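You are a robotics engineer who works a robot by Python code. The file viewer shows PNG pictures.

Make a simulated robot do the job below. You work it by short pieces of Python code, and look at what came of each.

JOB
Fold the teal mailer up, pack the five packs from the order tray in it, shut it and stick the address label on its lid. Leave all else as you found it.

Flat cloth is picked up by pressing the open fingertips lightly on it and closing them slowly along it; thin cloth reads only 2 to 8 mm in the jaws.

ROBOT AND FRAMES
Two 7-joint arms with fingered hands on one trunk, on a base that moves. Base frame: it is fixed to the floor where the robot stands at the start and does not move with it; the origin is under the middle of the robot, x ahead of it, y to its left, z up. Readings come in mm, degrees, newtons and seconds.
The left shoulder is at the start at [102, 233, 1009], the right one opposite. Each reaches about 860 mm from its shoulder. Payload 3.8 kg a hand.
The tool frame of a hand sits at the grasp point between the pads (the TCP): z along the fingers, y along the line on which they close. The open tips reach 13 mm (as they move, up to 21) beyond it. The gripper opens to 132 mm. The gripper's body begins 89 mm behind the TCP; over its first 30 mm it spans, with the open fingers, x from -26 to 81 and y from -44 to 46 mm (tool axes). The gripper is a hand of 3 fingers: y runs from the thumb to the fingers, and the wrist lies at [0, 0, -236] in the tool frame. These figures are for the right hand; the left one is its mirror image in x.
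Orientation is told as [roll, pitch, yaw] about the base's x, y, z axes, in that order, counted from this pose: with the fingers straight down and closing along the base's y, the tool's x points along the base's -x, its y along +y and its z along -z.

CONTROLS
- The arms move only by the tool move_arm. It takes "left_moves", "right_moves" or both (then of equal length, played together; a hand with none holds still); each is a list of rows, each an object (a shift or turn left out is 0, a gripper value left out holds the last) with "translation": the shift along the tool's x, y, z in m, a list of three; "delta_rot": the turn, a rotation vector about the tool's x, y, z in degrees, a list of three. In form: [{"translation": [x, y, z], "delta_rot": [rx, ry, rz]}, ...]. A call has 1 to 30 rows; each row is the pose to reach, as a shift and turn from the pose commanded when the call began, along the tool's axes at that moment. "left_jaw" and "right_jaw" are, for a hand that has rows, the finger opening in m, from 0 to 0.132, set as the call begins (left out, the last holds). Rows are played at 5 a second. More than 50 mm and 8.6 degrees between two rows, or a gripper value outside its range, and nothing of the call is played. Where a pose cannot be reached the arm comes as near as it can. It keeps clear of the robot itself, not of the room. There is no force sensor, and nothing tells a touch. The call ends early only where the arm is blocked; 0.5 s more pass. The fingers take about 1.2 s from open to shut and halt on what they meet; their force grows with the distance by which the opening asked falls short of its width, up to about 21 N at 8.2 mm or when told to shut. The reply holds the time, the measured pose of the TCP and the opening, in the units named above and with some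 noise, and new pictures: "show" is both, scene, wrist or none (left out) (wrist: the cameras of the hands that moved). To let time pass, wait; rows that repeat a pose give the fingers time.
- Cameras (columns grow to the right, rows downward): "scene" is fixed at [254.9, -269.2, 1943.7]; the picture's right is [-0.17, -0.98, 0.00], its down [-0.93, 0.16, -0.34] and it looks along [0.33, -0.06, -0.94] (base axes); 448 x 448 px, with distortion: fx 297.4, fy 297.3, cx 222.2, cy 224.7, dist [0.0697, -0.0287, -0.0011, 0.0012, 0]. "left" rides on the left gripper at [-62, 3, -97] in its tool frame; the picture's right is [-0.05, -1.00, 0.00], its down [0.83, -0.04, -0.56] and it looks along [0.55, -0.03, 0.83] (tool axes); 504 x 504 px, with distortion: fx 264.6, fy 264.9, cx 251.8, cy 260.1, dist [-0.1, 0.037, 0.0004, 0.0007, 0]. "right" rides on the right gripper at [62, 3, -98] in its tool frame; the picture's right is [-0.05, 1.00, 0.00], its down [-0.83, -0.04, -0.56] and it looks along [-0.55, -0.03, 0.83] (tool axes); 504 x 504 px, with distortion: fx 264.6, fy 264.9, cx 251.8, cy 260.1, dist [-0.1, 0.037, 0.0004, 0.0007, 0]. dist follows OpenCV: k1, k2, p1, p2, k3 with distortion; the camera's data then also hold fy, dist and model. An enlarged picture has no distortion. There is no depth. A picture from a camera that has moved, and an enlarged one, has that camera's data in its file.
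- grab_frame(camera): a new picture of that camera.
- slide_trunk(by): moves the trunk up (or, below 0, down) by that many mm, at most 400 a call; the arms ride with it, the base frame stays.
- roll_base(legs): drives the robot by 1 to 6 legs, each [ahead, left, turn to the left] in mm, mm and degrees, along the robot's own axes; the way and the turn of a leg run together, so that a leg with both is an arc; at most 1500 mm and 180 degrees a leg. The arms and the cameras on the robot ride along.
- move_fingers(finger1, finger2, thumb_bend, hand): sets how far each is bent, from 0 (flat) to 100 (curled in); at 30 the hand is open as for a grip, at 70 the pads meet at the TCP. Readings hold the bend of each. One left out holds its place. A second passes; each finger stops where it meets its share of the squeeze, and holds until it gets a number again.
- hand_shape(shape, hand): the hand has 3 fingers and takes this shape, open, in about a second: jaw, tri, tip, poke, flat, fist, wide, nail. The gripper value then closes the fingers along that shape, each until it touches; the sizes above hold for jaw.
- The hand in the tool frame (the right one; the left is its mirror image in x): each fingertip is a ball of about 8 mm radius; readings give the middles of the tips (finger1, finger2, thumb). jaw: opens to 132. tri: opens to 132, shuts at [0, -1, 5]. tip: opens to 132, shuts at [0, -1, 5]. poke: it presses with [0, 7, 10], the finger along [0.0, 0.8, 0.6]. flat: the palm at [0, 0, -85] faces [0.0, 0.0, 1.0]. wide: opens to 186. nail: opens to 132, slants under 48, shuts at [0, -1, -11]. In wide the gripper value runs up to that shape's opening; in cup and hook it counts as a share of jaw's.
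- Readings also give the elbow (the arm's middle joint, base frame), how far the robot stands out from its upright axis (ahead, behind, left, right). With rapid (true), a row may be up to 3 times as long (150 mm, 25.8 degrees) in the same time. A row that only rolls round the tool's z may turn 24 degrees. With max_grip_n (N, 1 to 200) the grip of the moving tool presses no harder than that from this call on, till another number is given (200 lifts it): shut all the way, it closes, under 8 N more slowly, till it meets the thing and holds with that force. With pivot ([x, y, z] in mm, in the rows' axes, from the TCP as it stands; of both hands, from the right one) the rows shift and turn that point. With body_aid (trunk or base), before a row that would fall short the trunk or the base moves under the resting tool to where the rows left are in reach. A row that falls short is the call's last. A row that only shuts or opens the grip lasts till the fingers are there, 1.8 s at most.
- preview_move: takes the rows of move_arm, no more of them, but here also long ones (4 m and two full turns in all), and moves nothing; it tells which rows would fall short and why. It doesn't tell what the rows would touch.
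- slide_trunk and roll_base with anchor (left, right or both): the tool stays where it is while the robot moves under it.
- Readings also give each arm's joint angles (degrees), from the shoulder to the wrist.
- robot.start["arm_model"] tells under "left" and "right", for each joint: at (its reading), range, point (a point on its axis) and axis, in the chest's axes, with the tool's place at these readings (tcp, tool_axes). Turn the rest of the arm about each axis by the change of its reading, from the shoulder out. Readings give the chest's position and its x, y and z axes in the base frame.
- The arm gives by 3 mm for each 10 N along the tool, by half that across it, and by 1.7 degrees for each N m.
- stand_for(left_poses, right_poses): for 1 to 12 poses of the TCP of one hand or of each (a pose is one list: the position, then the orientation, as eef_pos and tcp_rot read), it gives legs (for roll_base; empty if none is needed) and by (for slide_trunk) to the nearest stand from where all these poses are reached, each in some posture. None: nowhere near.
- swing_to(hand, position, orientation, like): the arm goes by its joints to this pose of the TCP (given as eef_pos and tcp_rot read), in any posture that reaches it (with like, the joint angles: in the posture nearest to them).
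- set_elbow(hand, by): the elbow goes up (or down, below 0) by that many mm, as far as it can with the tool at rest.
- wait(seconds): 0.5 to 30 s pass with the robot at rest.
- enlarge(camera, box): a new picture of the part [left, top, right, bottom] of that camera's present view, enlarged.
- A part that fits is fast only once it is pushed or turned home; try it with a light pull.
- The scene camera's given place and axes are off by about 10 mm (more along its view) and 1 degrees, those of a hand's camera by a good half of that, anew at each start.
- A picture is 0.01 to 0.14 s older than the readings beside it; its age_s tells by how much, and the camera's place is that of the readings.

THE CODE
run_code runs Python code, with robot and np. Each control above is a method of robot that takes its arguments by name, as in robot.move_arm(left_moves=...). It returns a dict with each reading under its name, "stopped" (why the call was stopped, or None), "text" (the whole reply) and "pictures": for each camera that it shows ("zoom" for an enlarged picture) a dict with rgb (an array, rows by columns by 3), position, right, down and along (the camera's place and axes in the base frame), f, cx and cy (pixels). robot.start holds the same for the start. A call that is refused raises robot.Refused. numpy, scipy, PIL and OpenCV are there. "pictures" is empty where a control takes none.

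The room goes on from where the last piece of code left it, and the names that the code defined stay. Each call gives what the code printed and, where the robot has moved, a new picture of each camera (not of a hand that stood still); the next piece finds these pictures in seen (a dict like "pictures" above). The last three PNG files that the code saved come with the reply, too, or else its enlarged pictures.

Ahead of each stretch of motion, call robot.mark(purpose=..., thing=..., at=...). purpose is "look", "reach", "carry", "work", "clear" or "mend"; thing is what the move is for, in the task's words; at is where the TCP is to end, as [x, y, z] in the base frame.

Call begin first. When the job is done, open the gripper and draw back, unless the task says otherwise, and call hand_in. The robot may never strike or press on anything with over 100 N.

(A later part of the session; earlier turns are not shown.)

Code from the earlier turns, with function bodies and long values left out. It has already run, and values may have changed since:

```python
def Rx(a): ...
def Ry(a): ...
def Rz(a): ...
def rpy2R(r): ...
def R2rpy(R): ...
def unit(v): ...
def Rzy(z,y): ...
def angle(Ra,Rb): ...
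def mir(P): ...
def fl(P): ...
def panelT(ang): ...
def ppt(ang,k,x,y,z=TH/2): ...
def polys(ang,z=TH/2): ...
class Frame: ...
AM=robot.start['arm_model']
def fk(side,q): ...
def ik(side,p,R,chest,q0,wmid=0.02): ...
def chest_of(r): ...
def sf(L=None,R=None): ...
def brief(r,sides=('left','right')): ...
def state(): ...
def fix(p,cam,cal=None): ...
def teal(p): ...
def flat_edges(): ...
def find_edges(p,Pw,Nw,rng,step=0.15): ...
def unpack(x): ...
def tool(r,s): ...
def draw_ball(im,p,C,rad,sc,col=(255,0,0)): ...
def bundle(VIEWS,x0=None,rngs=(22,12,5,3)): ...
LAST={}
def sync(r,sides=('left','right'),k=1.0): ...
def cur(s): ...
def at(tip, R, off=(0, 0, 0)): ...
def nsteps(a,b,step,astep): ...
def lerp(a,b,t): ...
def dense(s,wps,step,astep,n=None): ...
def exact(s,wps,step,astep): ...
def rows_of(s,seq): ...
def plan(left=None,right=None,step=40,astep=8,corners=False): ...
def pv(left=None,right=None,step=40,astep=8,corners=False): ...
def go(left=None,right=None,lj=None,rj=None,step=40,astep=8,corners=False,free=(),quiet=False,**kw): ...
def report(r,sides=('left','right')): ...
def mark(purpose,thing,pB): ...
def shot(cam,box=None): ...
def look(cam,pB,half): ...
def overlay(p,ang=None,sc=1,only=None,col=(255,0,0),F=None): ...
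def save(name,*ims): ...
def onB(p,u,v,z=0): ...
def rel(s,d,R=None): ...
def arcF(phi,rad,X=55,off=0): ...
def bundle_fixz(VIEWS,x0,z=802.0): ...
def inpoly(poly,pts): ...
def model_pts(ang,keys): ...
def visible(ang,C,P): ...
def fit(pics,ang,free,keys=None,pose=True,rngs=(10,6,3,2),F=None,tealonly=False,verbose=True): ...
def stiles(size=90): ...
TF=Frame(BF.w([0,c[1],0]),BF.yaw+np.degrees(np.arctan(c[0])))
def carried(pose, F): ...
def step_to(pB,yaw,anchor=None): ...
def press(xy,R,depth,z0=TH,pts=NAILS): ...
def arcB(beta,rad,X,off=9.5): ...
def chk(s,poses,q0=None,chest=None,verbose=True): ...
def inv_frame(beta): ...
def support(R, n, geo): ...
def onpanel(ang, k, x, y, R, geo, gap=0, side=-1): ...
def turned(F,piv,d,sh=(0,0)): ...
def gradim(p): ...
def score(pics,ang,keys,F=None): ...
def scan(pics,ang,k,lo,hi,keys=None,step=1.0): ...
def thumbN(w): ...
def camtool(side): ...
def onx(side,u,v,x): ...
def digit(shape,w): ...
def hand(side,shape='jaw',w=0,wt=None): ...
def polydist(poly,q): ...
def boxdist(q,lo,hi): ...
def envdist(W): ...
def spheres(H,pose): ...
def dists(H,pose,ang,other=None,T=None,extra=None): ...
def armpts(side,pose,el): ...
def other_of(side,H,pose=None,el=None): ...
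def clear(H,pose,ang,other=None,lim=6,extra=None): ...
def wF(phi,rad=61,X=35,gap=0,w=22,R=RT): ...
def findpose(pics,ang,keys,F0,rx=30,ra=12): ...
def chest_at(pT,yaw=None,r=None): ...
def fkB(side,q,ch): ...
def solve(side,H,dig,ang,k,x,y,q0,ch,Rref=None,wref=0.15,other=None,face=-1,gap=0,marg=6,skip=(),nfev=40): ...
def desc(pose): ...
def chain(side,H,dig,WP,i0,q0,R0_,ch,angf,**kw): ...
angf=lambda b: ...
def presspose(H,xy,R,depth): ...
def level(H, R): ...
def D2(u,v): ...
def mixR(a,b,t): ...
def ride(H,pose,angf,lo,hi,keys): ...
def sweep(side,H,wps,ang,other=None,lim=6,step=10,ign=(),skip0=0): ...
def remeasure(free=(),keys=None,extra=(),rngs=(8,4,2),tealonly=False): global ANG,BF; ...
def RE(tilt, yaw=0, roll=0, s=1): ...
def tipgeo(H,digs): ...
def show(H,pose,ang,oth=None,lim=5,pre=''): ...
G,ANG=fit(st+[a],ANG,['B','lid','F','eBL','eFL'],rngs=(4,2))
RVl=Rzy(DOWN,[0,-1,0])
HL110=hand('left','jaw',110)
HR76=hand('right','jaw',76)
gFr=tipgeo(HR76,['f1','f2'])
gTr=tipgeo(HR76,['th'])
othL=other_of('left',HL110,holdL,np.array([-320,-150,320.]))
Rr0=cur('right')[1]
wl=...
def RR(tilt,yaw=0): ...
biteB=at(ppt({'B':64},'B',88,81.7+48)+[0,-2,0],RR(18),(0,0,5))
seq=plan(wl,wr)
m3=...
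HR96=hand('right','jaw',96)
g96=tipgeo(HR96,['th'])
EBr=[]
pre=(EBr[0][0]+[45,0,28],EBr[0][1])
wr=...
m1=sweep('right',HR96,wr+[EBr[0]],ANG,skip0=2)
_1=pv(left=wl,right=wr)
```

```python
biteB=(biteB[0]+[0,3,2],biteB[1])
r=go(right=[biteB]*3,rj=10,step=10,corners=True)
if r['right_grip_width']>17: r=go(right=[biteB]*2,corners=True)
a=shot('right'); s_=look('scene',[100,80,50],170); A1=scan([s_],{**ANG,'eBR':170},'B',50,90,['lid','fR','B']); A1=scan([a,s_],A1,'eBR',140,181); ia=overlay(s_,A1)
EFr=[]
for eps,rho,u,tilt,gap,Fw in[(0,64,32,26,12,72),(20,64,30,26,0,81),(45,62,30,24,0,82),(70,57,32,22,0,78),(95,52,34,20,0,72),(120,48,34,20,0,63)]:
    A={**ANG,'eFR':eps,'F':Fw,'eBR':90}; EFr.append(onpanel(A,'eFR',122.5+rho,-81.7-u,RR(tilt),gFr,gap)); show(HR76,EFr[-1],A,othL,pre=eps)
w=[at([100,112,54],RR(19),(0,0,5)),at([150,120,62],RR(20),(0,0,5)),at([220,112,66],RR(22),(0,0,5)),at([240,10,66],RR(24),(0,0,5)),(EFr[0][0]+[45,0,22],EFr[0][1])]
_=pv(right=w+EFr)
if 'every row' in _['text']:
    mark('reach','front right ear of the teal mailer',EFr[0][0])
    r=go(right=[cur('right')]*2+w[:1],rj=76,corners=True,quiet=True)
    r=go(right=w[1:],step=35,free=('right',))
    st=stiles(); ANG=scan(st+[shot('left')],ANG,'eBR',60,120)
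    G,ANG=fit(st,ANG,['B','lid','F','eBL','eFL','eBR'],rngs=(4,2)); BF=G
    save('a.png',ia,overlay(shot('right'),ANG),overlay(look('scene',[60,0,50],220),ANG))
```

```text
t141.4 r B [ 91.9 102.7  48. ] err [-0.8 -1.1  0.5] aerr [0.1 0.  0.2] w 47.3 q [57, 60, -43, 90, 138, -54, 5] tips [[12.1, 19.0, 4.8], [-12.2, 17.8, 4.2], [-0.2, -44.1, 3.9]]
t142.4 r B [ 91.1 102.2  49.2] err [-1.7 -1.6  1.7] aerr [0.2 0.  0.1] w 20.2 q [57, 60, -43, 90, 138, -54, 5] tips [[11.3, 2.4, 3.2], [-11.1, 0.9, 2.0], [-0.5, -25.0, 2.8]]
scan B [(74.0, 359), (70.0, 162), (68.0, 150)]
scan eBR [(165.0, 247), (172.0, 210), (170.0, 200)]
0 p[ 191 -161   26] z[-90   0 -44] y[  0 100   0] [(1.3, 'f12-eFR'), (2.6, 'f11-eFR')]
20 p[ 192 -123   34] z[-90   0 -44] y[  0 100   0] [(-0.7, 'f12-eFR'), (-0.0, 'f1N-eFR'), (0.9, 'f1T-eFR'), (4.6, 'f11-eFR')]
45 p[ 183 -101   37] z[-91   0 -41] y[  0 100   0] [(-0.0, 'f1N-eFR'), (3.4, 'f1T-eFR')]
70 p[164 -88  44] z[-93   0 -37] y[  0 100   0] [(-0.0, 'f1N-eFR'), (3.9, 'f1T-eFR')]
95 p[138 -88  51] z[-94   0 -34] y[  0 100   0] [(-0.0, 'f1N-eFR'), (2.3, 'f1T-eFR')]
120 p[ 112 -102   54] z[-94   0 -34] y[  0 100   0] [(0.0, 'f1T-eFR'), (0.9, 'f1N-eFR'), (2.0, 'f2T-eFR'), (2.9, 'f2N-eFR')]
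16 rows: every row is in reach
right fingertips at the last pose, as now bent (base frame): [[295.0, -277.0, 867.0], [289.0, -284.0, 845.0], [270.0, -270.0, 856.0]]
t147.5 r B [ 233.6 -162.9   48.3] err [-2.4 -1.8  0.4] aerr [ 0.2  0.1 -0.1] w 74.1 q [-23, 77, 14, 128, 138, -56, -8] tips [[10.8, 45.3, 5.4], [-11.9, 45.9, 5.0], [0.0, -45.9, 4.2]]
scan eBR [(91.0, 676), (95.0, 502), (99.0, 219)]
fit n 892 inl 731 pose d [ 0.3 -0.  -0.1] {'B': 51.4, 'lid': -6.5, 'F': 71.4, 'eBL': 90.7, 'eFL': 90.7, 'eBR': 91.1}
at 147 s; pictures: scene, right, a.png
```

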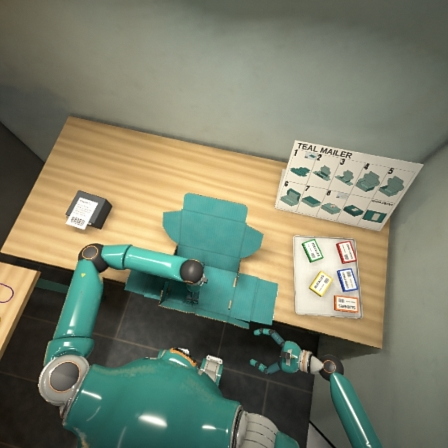

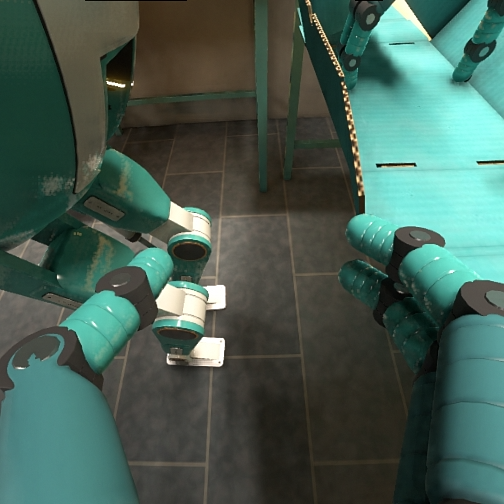

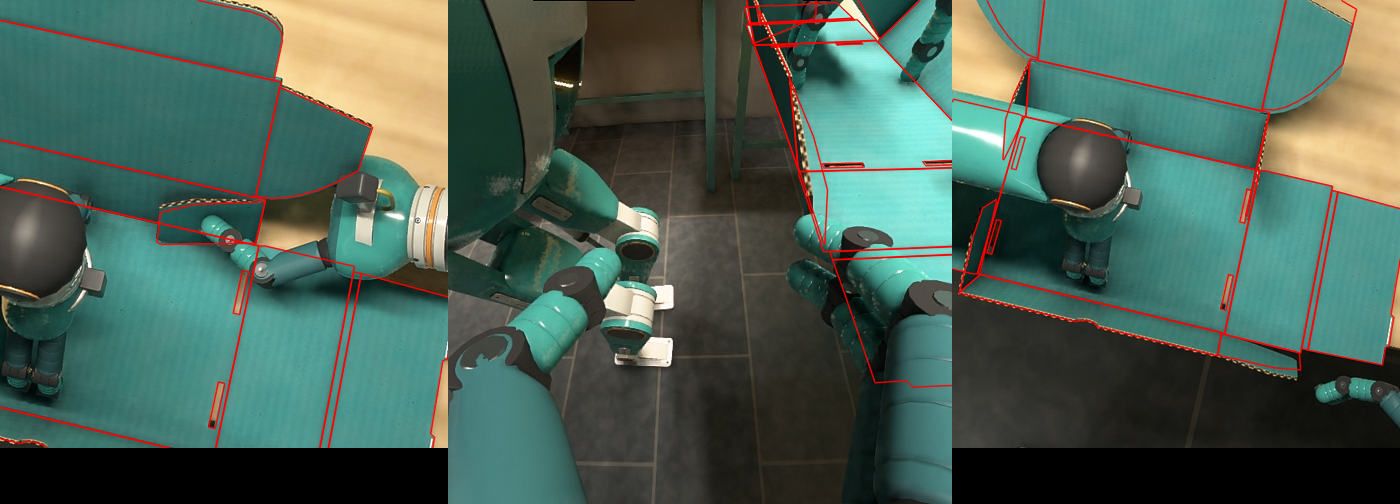

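```python
print('elbow',TF.b(LAST['r']['right_elbow']))
ANG.update(F=69,B=47,lid=-1)
EFr[0]=(EFr[0][0]+[0,-6,0],EFr[0][1]); EFr[1]=(EFr[1][0]+[0,-2,0],EFr[1][1]); EFr[-1]=(EFr[-1][0]+[0,-2,1],EFr[-1][1])
biteF=at(ppt({'F':76},'F',86,-81.7-42)+[0,2,0],RR(20),(0,0,5))
mark('work','front right ear of the teal mailer',biteF[0])
r=go(right=[(EFr[0][0]+[20,-2,8],EFr[0][1])]+EFr,step=20,corners=True)
print('elbow',TF.b(LAST['r']['right_elbow']))
save('a.png',overlay(look('scene',[100,-60,50],170),{**ANG,'eFR':120,'F':62}))
```

```text
elbow [ 519.4 -359.4  261.8]
t151.0 r B [ 113.3 -104.3   56. ] err [ 1.4 -0.4  1. ] aerr [-0.1 -0.2  0.1] w 75.4 q [15, 73, -18, 131, 126, -42, 13] tips [[11.8, 46.7, 4.5], [-11.9, 45.9, 5.0], [0.2, -46.5, 3.9]]
elbow [ 503.7 -254.3  187.3]
at 151 s; pictures: scene, right, a.png
```

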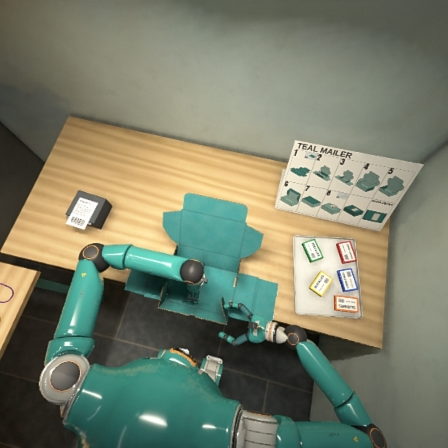

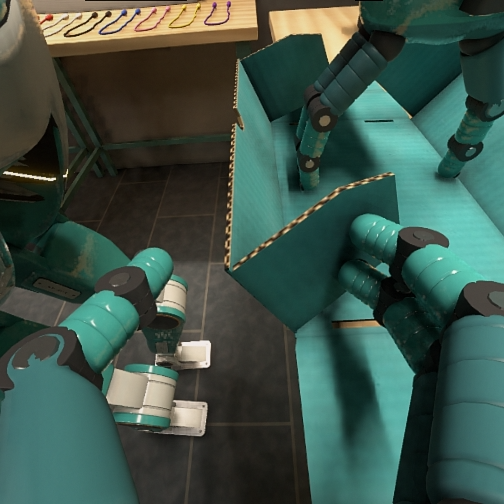

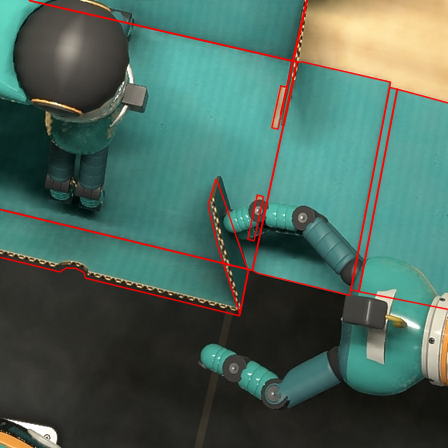

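```python
biteF=(biteF[0]+[0,-3,0],biteF[1])
r=go(right=[biteF]*3,rj=10,step=10,corners=True)
if r['right_grip_width']>19: r=go(right=[biteF]*2,corners=True)
a=shot('right'); s_=look('scene',[100,-60,50],170); A1=scan([a,s_],{**ANG,'eFR':170},'F',60,95,['F']); A1=scan([a,s_],A1,'eFR',140,181); ia=overlay(s_,A1)
mark('clear','front right ear of the teal mailer',[215,-110,60])
w=[at([100,-98,48],RR(20),(0,0,5)),at([150,-103,54],RR(21),(0,0,5)),at([200,-112,58],RR(24),(0,0,5))]
r=go(right=[cur('right')]*2+w,rj=76,step=30,corners=True,free=('right',))
st=stiles(); a=shot('right'); ANG=scan(st+[a],ANG,'eFR',60,120)
G,ANG=fit(st+[a,shot('left')],ANG,['B','lid','F','eBL','eFL','eBR','eFR'],rngs=(4,2)); BF=G; print(TF.b(BF.O),BF.yaw-TF.yaw)
save('a.png',ia,overlay(a,ANG),overlay(look('scene',[60,0,50],220),ANG))
```

```text
t152.5 r B [ 92.4 -93.2  44.6] err [ 1.7 -0.3  1.3] aerr [-0.  -0.2  0.2] w 35.1 q [22, 70, -25, 130, 120, -40, 17] tips [[12.0, 29.9, 5.8], [-11.7, 30.3, 4.1], [0.3, -18.9, 2.6]]
t153.4 r B [ 91.9 -93.5  44.6] err [ 1.3 -0.6  1.3] aerr [-0.1 -0.1  0.3] w 19.3 q [22, 70, -25, 130, 120, -40, 17] tips [[12.4, 18.1, 2.8], [-12.0, 19.7, 4.0], [0.4, -5.8, 0.5]]
scan F [(83.0, 781), (79.0, 511), (87.0, 308)]
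scan eFR [(177.0, 267), (170.0, 183), (173.0, 179)]
t156.4 r B [ 204.3 -112.4   58.1] err [-0.2 -0.4 -1.9] aerr [-0.   0.1  0.2] w 77.4 q [-4, 79, 2, 126, 138, -53, -1] tips [[12.5, 45.6, 5.4], [-12.1, 45.3, 4.6], [0.2, -46.9, 4.1]]
scan eFR [(91.0, 674), (86.0, 624), (83.0, 320)]
fit n 1273 inl 1023 pose d [ 0.  -0.1 -0. ] {'B': 50.5, 'lid': -6.0, 'F': 70.8, 'eBL': 91.1, 'eFL': 90.7, 'eBR': 91.1, 'eFR': 90.0}
[-40.8  53.7   0. ] 0.6508950787950205
at 156 s; pictures: scene, right, a.png
```

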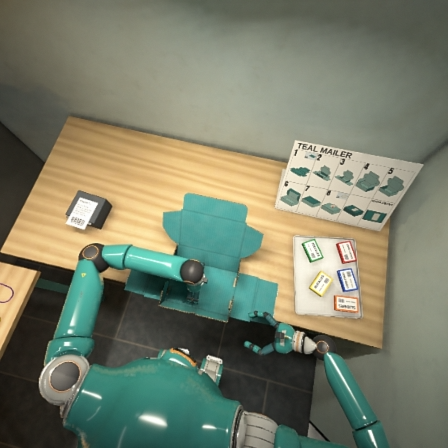

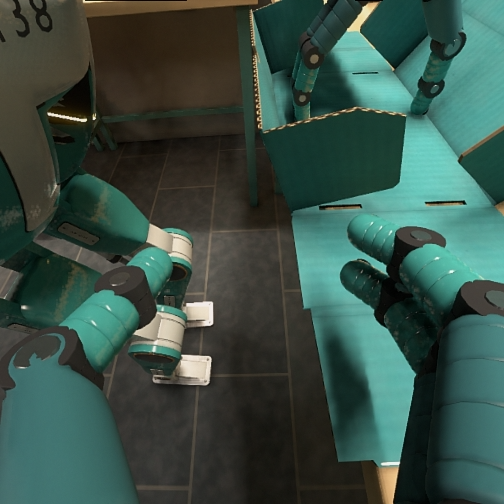

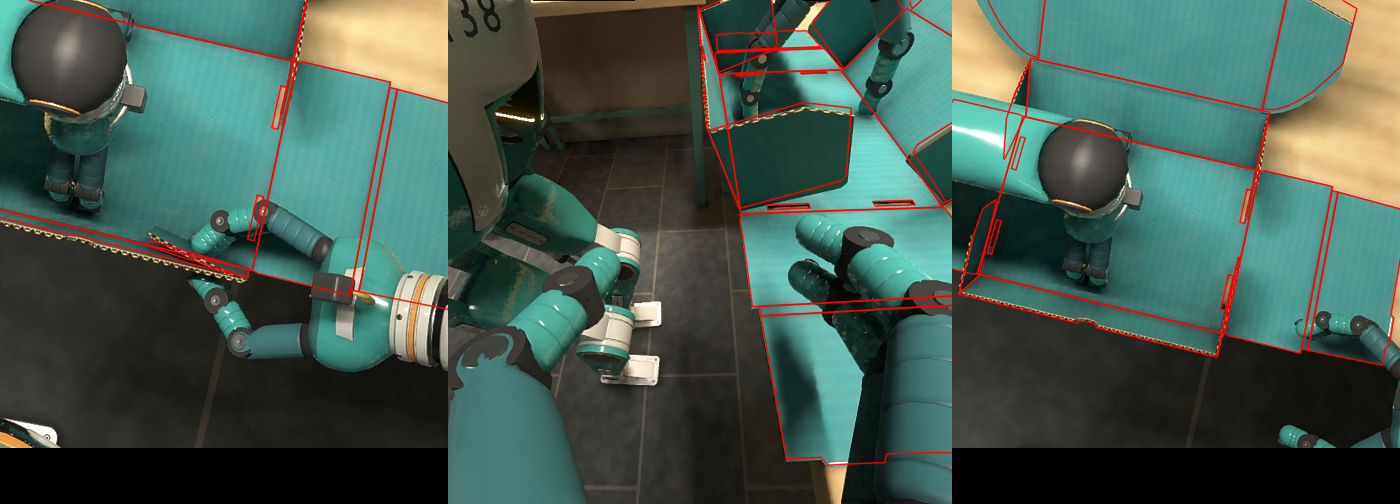

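```python
ANG={'F':71.5,'B':49,'lid':-4,'eBL':91,'eFL':90.7,'eBR':91,'eFR':90}
HR132=hand('right','jaw',132); g1=tipgeo(HR132,['f1']); othL=other_of('left',HL110)
RS=RR(7,yaw=-26); SR=[]
for al,rr,Y,gap in[(0,66,-70,7),(8,66,-70,0),(20,66,-69,0),(35,66,-66,0),(50,66,-62,0),(65,66,-58,0),(80,66,-55,0),(92,66,-53,0),(103,66,-52,0)]:
    A={**ANG,'oR':al}
    if al>92: A.update(eFR=112,eBR=112)
    ps=onpanel(A,'oR',125.5+rr,Y,RS,g1,gap); SR.append(ps); show(HR132,ps,A,othL,pre=al)
p0,R0_=cur('right')
w=[(np.array([205,-165,50.]),mixR(R0_,RS,0.4)),(SR[0][0]+[14,-34,20],RS),(SR[0][0]+[12,-30,-3],RS)]
m=sweep('right',HR132,w+SR[:1],ANG,othL); _=pv(right=w+SR); chk('right',plan(right=w+SR)['right']);
```

```text
0 p[ 164 -140  -27] z[-89  44 -12] y[44 90  0] [(2.6, 'f1N-table'), (3.9, 'f2N-table'), (4.1, 'f12-iR'), (4.4, 'f12-rR'), (4.8, 'f12-oR')]
8 p[ 165 -140  -10] z[-89  44 -12] y[44 90  0] [(-0.3, 'f12-rR'), (-0.2, 'f12-oR'), (0.0, 'f1T-oR'), (0.2, 'f12-iR'), (2.9, 'f1N-oR'), (3.1, 'f1N-table')]
20 p[ 163 -139    3] z[-89  44 -12] y[44 90  0] [(0.0, 'f1T-oR'), (1.5, 'f12-oR'), (2.1, 'f12-rR'), (2.6, 'f12-iR'), (2.8, 'f1N-oR'), (2.9, 'f2N-table')]
35 p[ 157 -136   20] z[-89  44 -12] y[44 90  0] [(-0.0, 'f1T-oR'), (1.5, 'f2N-table'), (2.9, 'f1N-oR'), (3.1, 'f12-oR'), (3.8, 'f12-rR'), (4.3, 'f1T-rR')]
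50 p[ 148 -132   34] z[-89  44 -12] y[44 90  0] [(-0.0, 'f1T-oR'), (3.3, 'f1N-oR'), (4.3, 'f1T-rR'), (4.5, 'f12-oR')]
65 p[ 134 -128   45] z[-89  44 -12] y[44 90  0] [(0.0, 'f1T-oR'), (4.0, 'f1N-oR'), (4.3, 'f1T-rR')]
80 p[ 119 -125   53] z[-89  44 -12] y[44 90  0] [(0.0, 'f1T-oR'), (4.3, 'f1T-rR'), (4.8, 'f1N-oR')]
92 p[ 105 -123   56] z[-89  44 -12] y[44 90  0] [(0.0, 'f1T-oR'), (0.7, 'f1T-eFR'), (1.8, 'f2T-oR'), (3.3, 'f2T-eFR'), (4.3, 'f1T-rR')]
103 p[  92 -122   56] z[-89  44 -12] y[44 90  0] [(-2.8, 'f2T-oR'), (0.0, 'f1T-oR'), (2.5, 'f2N-oR'), (3.9, 'f22-oR'), (4.3, 'f1T-rR')]
sweep [((2.6, 19), 'f1N-table'), ((3.9, 19), 'f2N-table'), ((4.1, 19), 'f12-iR'), ((4.4, 19), 'f12-rR'), ((4.8, 19), 'f12-oR'), ((5.8, 19), 'f1T-table')]
9 rows: every row is in reach
right fingertips at the last pose, as now bent (base frame): [[316.0, -288.0, 870.0], [313.0, -290.0, 846.0], [254.0, -218.0, 858.0]]
  err 0.0 qmin [-24  19   1 122  93 -68  -6] qmax [-14  59  17 141 126 -54  21] elbow [ 359. -516.   48.] zmin 48.0
at 156 s; pictures: scene
```

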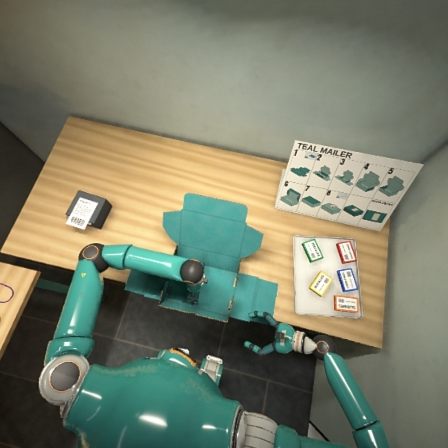

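```python
import time,os
import inspect,types
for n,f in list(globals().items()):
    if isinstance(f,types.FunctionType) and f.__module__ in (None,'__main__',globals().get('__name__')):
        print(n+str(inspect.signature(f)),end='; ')
print()
for p in w+SR: print(desc(p))
print(LAST['r']['text'])
save('a.png',overlay(shot('scene'),ANG,2),overlay(shot('left'),ANG),overlay(shot('right'),ANG))
```

```text
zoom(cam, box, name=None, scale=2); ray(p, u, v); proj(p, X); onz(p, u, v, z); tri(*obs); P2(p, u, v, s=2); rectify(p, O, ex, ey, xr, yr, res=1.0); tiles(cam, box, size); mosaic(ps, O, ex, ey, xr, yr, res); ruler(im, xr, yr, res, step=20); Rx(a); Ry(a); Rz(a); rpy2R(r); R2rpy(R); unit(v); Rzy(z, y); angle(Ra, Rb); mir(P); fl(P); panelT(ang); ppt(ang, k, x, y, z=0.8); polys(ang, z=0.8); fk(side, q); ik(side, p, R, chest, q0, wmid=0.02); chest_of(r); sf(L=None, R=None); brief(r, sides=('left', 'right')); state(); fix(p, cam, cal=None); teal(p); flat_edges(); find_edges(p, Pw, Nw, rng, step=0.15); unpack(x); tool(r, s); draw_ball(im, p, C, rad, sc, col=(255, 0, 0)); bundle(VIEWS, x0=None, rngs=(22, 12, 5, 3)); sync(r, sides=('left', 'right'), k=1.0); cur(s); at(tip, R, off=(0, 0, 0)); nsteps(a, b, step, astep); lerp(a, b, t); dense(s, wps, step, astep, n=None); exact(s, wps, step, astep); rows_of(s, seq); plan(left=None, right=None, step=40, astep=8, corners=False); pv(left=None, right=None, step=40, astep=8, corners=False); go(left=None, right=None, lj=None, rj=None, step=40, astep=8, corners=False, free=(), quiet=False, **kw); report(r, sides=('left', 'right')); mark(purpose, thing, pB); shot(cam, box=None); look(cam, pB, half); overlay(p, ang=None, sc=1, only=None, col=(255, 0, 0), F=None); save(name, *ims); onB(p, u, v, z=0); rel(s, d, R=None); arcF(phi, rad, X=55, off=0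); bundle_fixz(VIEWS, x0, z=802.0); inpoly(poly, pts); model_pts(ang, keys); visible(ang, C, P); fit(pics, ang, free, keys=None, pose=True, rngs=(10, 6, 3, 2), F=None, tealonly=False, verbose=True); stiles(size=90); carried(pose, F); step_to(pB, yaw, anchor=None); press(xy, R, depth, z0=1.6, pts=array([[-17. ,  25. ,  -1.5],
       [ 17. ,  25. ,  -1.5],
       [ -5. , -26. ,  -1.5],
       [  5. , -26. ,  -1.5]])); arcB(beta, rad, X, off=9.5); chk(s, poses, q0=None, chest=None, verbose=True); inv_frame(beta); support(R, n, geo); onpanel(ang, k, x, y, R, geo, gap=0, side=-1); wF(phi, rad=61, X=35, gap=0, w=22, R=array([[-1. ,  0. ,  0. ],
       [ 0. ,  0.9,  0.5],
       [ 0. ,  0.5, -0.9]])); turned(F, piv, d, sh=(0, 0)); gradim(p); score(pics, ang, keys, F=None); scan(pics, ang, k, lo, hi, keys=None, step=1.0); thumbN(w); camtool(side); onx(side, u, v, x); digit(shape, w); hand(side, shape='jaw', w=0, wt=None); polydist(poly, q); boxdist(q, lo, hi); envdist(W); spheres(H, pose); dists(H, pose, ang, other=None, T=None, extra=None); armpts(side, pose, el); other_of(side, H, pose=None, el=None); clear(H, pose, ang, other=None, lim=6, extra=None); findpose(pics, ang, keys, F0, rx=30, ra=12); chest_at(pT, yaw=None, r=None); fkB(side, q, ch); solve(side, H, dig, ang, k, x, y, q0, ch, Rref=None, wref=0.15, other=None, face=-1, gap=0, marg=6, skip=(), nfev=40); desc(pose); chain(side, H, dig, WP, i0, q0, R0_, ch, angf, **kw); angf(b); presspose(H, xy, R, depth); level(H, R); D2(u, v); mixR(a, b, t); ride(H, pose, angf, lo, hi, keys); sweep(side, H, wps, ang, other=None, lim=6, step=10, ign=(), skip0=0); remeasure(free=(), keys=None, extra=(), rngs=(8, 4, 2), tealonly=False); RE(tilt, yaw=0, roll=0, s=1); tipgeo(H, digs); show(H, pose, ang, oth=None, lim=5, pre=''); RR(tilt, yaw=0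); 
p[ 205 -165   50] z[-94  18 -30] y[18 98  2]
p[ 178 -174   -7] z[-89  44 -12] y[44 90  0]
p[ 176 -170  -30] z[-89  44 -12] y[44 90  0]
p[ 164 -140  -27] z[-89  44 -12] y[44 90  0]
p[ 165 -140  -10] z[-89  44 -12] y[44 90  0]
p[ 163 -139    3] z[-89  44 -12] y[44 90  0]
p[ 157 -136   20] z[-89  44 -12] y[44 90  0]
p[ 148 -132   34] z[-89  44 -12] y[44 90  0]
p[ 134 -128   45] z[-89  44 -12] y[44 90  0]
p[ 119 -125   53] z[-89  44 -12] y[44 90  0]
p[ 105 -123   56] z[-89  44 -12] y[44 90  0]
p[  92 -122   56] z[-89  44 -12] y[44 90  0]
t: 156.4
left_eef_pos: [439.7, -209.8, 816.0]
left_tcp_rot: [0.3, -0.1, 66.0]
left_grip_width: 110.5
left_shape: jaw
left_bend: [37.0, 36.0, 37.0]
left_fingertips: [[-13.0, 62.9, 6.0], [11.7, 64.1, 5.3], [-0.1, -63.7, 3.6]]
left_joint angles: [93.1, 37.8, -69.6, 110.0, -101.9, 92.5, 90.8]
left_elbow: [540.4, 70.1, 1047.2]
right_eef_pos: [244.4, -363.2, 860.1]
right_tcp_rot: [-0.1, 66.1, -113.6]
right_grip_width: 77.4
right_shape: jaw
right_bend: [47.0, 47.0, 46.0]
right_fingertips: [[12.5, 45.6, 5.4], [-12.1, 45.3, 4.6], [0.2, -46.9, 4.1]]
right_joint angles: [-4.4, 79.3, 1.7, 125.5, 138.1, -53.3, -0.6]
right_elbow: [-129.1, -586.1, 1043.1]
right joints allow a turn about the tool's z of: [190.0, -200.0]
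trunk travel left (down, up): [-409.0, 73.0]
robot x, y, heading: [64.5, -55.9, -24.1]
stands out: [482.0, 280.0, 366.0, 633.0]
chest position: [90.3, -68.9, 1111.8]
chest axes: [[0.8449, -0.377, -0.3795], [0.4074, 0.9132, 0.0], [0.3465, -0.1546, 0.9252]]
at 156 s; pictures: a.png
```

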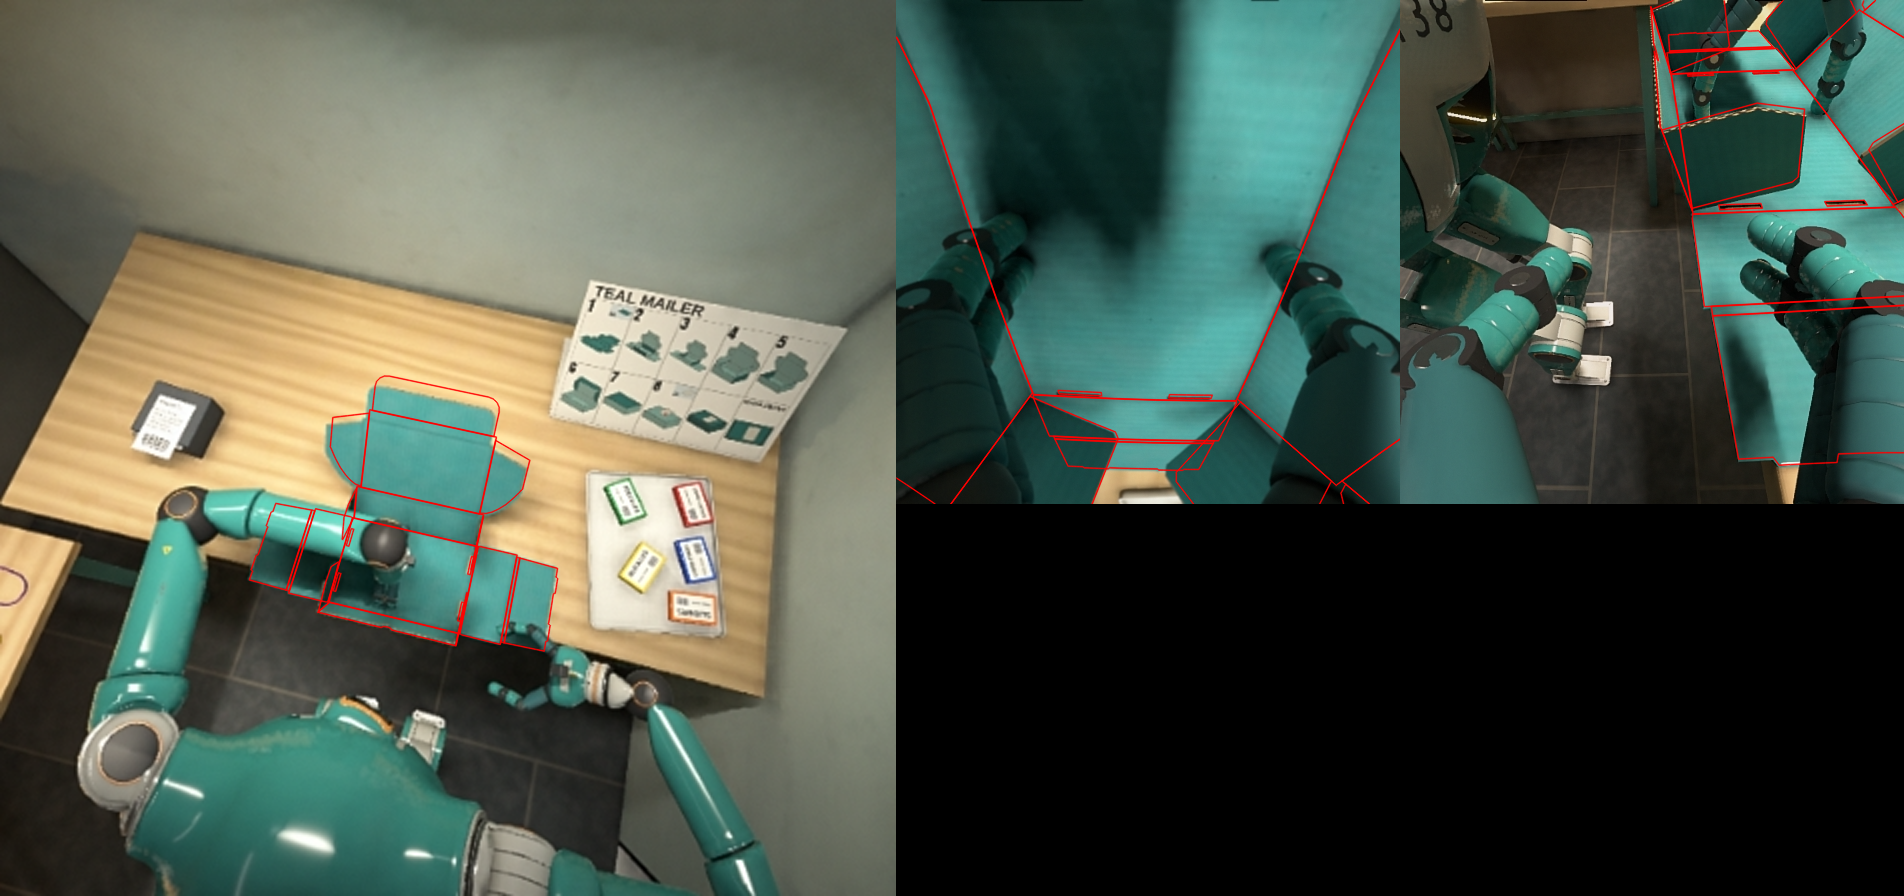

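```python
oth=other_of('left',HL110)
print('approach'); sweep('right',HR132,w,ANG,oth)
G=tipgeo(HR132,['f1'])
for p in SR:
    W=spheres(HR132,p); i=np.where(HR132[2]=='f1T')[0][0]; c=W[i]
    a=np.degrees(np.arctan2(c[2]-0.8,c[0]-125.5))+np.degrees(np.arcsin(9.1/np.hypot(c[2]-0.8,c[0]-125.5)))
    A=dict(ANG,oR=max(a,0)); print(c.round(),round(a),clear(HR132,p,A,oth,4))
save('a.png',shot('scene',[268,135,432,240])['rgb'])
```

```text
approach
sweep []
[192. -70. -15.] -6 [(2.6, 'f1N-table'), (3.9, 'f2N-table')]
[192. -70.   1.] 8 [(-0.3, 'f12-rR'), (-0.2, 'f12-oR'), (-0.0, 'f1T-oR'), (0.2, 'f12-iR'), (2.9, 'f1N-oR'), (3.1, 'f1N-table'), (3.9, 'f2N-table')]
[191. -69.  15.] 20 [(-0.0, 'f1T-oR'), (1.5, 'f12-oR'), (2.1, 'f12-rR'), (2.6, 'f12-iR'), (2.8, 'f1N-oR'), (2.9, 'f2N-table')]
[185. -66.  31.] 35 [(0.0, 'f1T-oR'), (1.5, 'f2N-table'), (2.9, 'f1N-oR'), (3.1, 'f12-oR'), (3.8, 'f12-rR')]
[175. -62.  46.] 50 [(-0.0, 'f1T-oR'), (3.3, 'f1N-oR')]
[162. -58.  57.] 65 [(0.0, 'f1T-oR'), (4.0, 'f1N-oR')]
[146. -55.  64.] 80 [(0.0, 'f1T-oR')]
[132. -53.  67.] 92 [(0.0, 'f1T-oR'), (0.7, 'f1T-eFR'), (1.8, 'f2T-oR'), (3.3, 'f2T-eFR')]
[120. -52.  67.] 103 [(-8.7, 'f2T-eFR'), (-6.1, 'f1T-eFR'), (-5.5, 'f12-eFR'), (-2.8, 'f22-eFR'), (-2.8, 'f2T-oR'), (-1.4, 'f2N-eFR'), (-0.0, 'f1T-oR')]
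at 156 s; pictures: a.png
```

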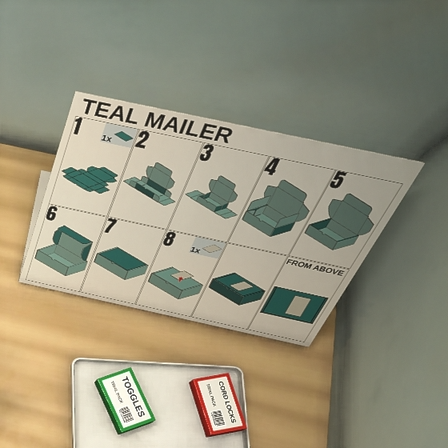

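```python
mark('reach','right side wall of the mailer',SR[0][0])
go(right=w+SR[:1],rj=132,step=35)
mark('work','right side wall of the mailer',SR[-1][0])
r=go(right=SR[1:6],step=20,corners=True)
if not r['stopped']:
    save('a.png',overlay(shot('right'),dict(ANG,oR=65)),overlay(look('scene',[60,30,40],220),dict(ANG,oR=65)))
```

```text
t158.1 r B [ 165.2 -139.7  -26.6] err [ 1.  -0.2  0.1] aerr [-0.1  0.1  0.1] w 132.0 q [-18, 46, -7, 122, 134, -42, -21] tips [[12.2, 74.3, 7.0], [-12.5, 74.8, 4.7], [-0.5, -74.5, 4.3]]
t159.6 r B [ 136.1 -128.7   47.6] err [ 1.8 -1.2  2.2] aerr [-0.3  0.  -0.3] w 131.5 q [-18, 55, -6, 137, 130, -28, -7] tips [[12.2, 74.9, 4.1], [-12.5, 74.8, 4.7], [-0.5, -74.5, 4.3]]
at 160 s; pictures: scene, right, a.png
```

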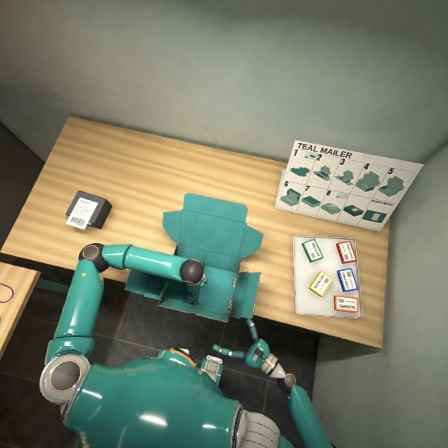

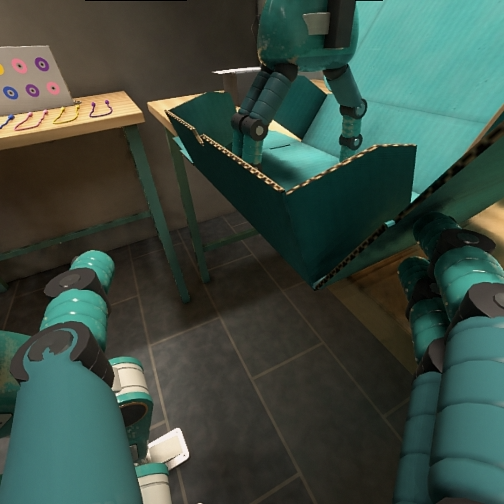

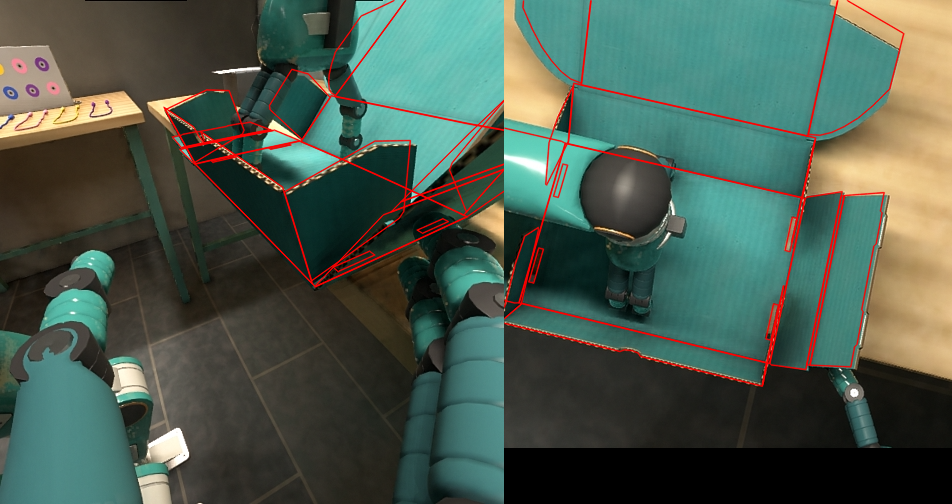

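```python
r=go(right=SR[6:],step=20,corners=True)
pics=[shot('right'),look('scene',[60,30,40],220)]
G,a=fit(pics+stiles(),dict(ANG,oR=100),['oR','rR','iR','F','B','lid'],keys=['oR','iR','F','B','lid','fR','fL','tuck','oL','iL'])
save('a.png',*[overlay(p,a,F=G) for p in pics])
```

```text
t160.7 r B [  95.1 -120.7   56.2] err [2.9 0.8 0.4] aerr [-0.1 -0.1 -0.8] w 132.1 q [-8, 60, -19, 142, 122, -14, 0] tips [[12.6, 74.1, 5.0], [-11.9, 75.7, 5.6], [-0.5, -74.5, 4.3]]
fit n 1248 inl 1014 pose d [ 0.  -0.4 -0. ] {'oR': 90.4, 'rR': 76.7, 'iR': -60.9, 'F': 69.8, 'B': 57.1, 'lid': -12.8}
at 161 s; pictures: scene, right, a.png
```

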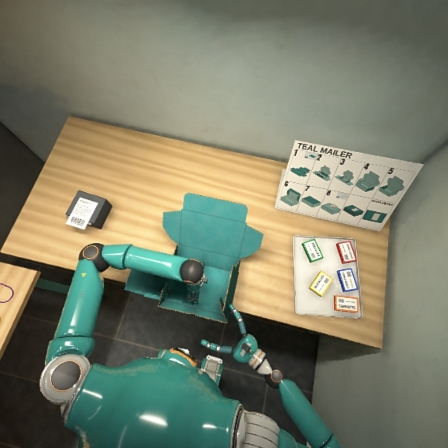

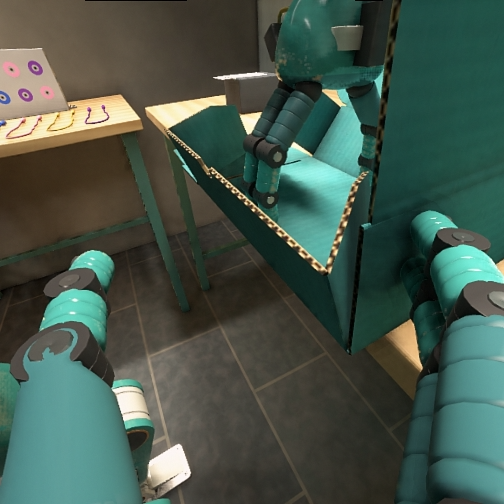

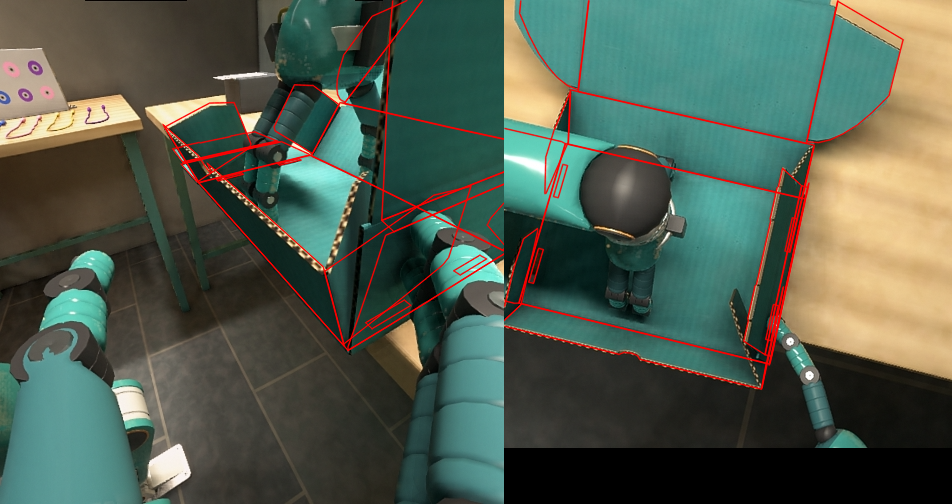

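```python
print(scan(pics,dict(ANG,oR=100),'oR',85,115,keys=['oR','iR']))
print(RE(10).round(2))
def rodpose(T,Fg,wj,tilt=10,Xc=-122.5,zc=-12):
    D=digit('jaw',wj); yc=np.interp(zc,D[1:,1],D[1:,0]); tT=np.array([0,-yc,zc]); tF=np.array([-12,yc,zc])
    R0=RE(tilt); v=R0@(tF-tT); a=np.degrees(np.arctan2(Fg[1]-T[1],Fg[0]-T[0])-np.arctan2(v[2],v[1])); R=Rx(a)@R0
    m=np.array([Xc,(T[0]+Fg[0])/2,(T[1]+Fg[1])/2]); return at(m,R,(tT+tF)/2)
def earang(side,H,pose,ang,wall,ear,lo=30,hi=95):
    for a in np.arange(lo,hi,0.25):
        D,nm=dists(H,pose,dict(ang,**{wall:a}))
        if D[ear].min()>=0: return a
    return hi
P5=[((112,98),(-26,106),132),((105,85),(-33,100),132),((86,86),(-53,96),132),((70,86),(-69,87),132),((56,83.5),(-56,83),90),((44,81),(-39,77),52)]
A0=dict(ANG,oR=52,F=70.5)
for T,Fg,wj in P5:
    p=rodpose(T,Fg,wj); H=hand('left','jaw',wj); b=earang('left',H,p,A0,'B','eBL',49); f=earang('left',H,p,A0,'F','eFL',70.5)
    print(desc(p),'B',b,'F',f,clear(H,p,dict(A0,B=b,F=min(f,92)),None,8))
_=chk('left',[rodpose(*a) for a in P5])
def RP(phi,s=1): # s=1 right hand, pointing -X
    c,sn=np.cos(np.radians(phi)),np.sin(np.radians(phi)); return Rzy([-s*c,0,-sn],[-s*sn,0,c])
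def strad(I,phi,wj,Y=0,s=1): return at([s*I[0],Y,I[1]],RP(phi,s),[0,wj/2+8.3,5])
SP=[strad((240,100),12,58),strad((135,130),15,58),strad((109,126),20,58),strad((94,122),31,58),strad((69,90),62,58),strad((66,58),88,58),strad((105,25),90,20)]
_=chk('right',SP)
save('a.png',overlay(pics[0],dict(ANG,oR=100)))
```

```text
scan oR [(91.0, 479), (100.0, 401), (94.0, 171)]
{'F': 71.5, 'B': 49, 'lid': -4, 'eBL': 91, 'eFL': 90.7, 'eBR': 91, 'eFR': 90, 'oR': 91.0}
[[ 0.2  0.   1. ]
 [ 0.  -1.   0. ]
 [ 1.   0.  -0.2]]
p[-110   44  106] z[ 98  -2 -17] y[  0 -99  14] B 49.0 F 70.5 []
p[-110   37   96] z[ 98  -3 -17] y[  0 -98  19] B 50.0 F 70.5 [(0.1, 'th2-eBL'), (7.1, 'th1-eBL')]
p[-110   17   95] z[ 98  -3 -17] y[  0 -99  16] B 67.25 F 70.5 [(0.1, 'th2-eBL'), (3.0, 'f12-eFL'), (7.7, 'th1-eBL')]
p[-110    1   90] z[ 98  -2 -17] y[   0 -100    9] B 76.5 F 74.75 [(0.0, 'th2-eBL'), (0.1, 'f12-eFL'), (7.8, 'f1T-eFL')]
p[-110    0   87] z[ 98  -2 -17] y[  0 -99  10] B 85.25 F 86.75 [(0.0, 'f12-eFL'), (0.1, 'th2-eBL'), (7.0, 'th1-eBL'), (7.5, 'f1T-eFL')]
p[-110    3   83] z[ 98  -2 -17] y[   0 -100    9] B 90.75 F 95 [(-2.5, 'f12-eFL'), (0.1, 'th2-eBL'), (5.4, 'th1-eBL'), (5.5, 'f11-eFL'), (6.7, 'f1T-eFL')]
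  err 0.0 qmin [ 35  66 -31 105 -37  49   7] qmax [ 44  68 -28 113 -35  53  14] elbow [-518. -232.  163.] zmin 163.0
  err 0.0 qmin [ 21  48 -81  96  86 -87 -83] qmax [101  62   6 127 130 -71  -4] elbow [412. -55. 321.] zmin 81.0
at 161 s; pictures: a.png
```

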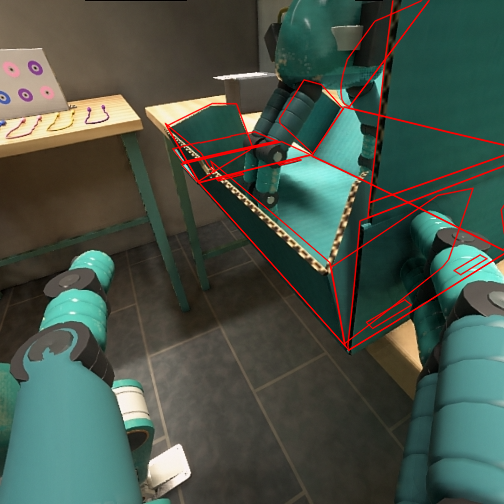

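```python
print(np.array(AM['right']['range']).round().T)
c=cur('right'); S0=strad((242,100),12,58)
H58=hand('right','jaw',58)
wR1=[(c[0]+[35,0,-2],c[1]),(c[0]+[95,8,-2],mixR(c[1],S0[1],0.12))]
wR2=[(np.array([250,-60,66]),mixR(c[1],S0[1],0.55)),S0]
print(desc(S0))
_=pv(right=wR1+wR2+SP[1:])
for o in (45,52,58): sweep('right',H58,wR1[1:]+wR2,dict(A0,oR=o),skip0=8)
cl=cur('left'); p0=rodpose(*P5[0])
wL=[(cl[0]+[0,0,35],cl[1]),(np.array([-45,15,100]),mixR(cl[1],p0[1],0.25)),(np.array([-95,40,125]),mixR(cl[1],p0[1],0.75)),p0]
_=pv(left=wL+[rodpose(*a) for a in P5[1:]])
sweep('left',hand('left','jaw',132),wL,A0,skip0=2); sweep('left',HL110,wL,A0,skip0=2)
save('a.png',shot('right',[270,150,480,360])['rgb'])
```

```text
[[ -66.  -23. -147.    2. -164. -115. -172.]
 [ 170.  147.  147.  144.  164.  115.  172.]]
p[255   0  65] z[-98   0 -21] y[-21   0  98]
26 rows: every row is in reach
right fingertips at the last pose, as now bent (base frame): [[399.0, -262.0, 828.0], [421.0, -270.0, 827.0], [350.0, -403.0, 828.0]]
sweep [((-8.8, 11), 'f1T-iR'), ((-6.7, 8), 'f12-iR'), ((-2.1, 13), 'f1N-iR'), ((0.4, 28), 'body-tray'), ((0.9, 8), 'f11-iR'), ((0.9, 8), 'f2N-oR'), ((0.9, 8), 'f2N-rR'), ((1.4, 31), 'th0-tray')]
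sweep [((-5.2, 8), 'f1T-iR'), ((-0.8, 8), 'f1N-iR'), ((0.2, 8), 'f12-iR'), ((0.4, 28), 'body-tray'), ((1.1, 8), 'f1N-rR'), ((1.4, 31), 'th0-tray'), ((2.1, 8), 'f1T-rR')]
sweep [((0.4, 28), 'body-tray'), ((1.4, 31), 'th0-tray'), ((2.2, 8), 'f1N-iR'), ((4.2, 8), 'f1T-iR')]
13 rows: every row is in reach
left fingertips at the last pose, as now bent (base frame): [[415.0, -99.0, 878.0], [415.0, -104.0, 902.0], [531.0, -151.0, 878.0]]
sweep []
sweep []
at 161 s; pictures: scene, a.png
```

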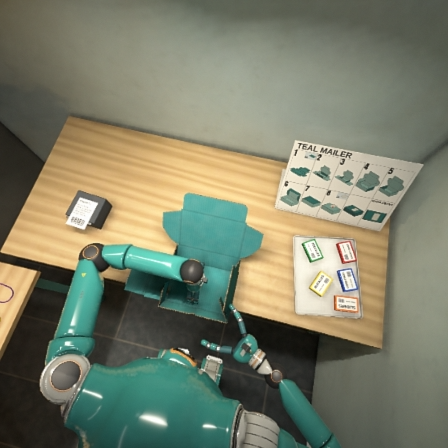

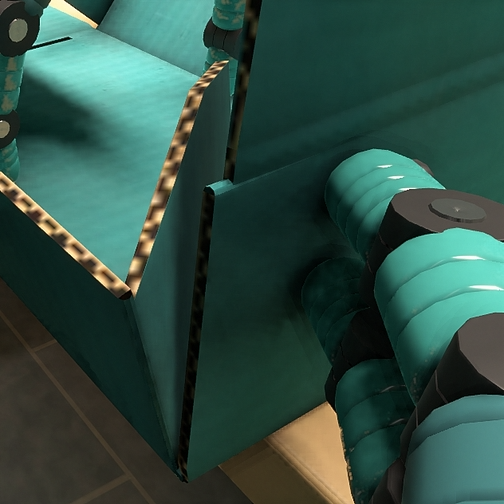

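```python
c=cur('right')
wR1=[(c[0]+[35,0,-2],c[1]),(c[0]+[88,8,-4],mixR(c[1],S0[1],0.08))]
sweep('right',HR132,wR1[1:],dict(A0,oR=50),skip0=7)
mark('clear','right side wall of the mailer',wR1[-1][0])
go(right=wR1,step=30,free=('right',))
mark('reach','left ears of the mailer',p0[0])
r=go(left=wL,lj=132,step=35,free=('left',))
pics=[shot('right'),shot('left'),look('scene',[0,30,40],260)]
st=stiles()
a=dict(A0)
a=scan(pics+st,a,'oR',35,75,keys=['oR','iR'])
G,a=fit(pics+st,a,['oR','F','B','lid'],keys=['oR','iR','F','B','lid','fR','fL','tuck','oL','iL','eFL','eBL','eFR','eBR'])
save('a.png',*[overlay(p,a,F=G) for p in pics])
```

```text
sweep [((-2.1, 7), 'f1T-iR'), ((0.1, 7), 'f1N-iR'), ((2.8, 7), 'f12-iR')]
t161.8 r B [ 178.3 -114.6   54.5] err [-1.9 -1.1  2.7] aerr [-0.2  0.2  0.1] w 132.1 q [-18, 52, 4, 131, 136, -42, -15] tips [[11.4, 74.2, 6.4], [-12.2, 73.4, 5.8], [-0.5, -74.5, 4.3]]
t165.1 l B [-109.2   41.8  105.8] err [ 0.4 -1.8  0. ] aerr [-0.2  0.1 -0.1] w 131.8 q [39, 58, -20, 105, -46, 59, 22] tips [[-12.0, 74.7, 4.4], [11.6, 73.9, 4.8], [0.0, -75.0, 4.4]]
scan oR [(50.0, 2247), (44.0, 1096), (72.0, 238)]
fit n 2185 inl 1602 pose d [ 0.2 -0.3 -0.1] {'oR': 49.9, 'F': 69.3, 'B': 56.3, 'lid': -15.5}
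at 165 s; pictures: scene, right, left, a.png
```

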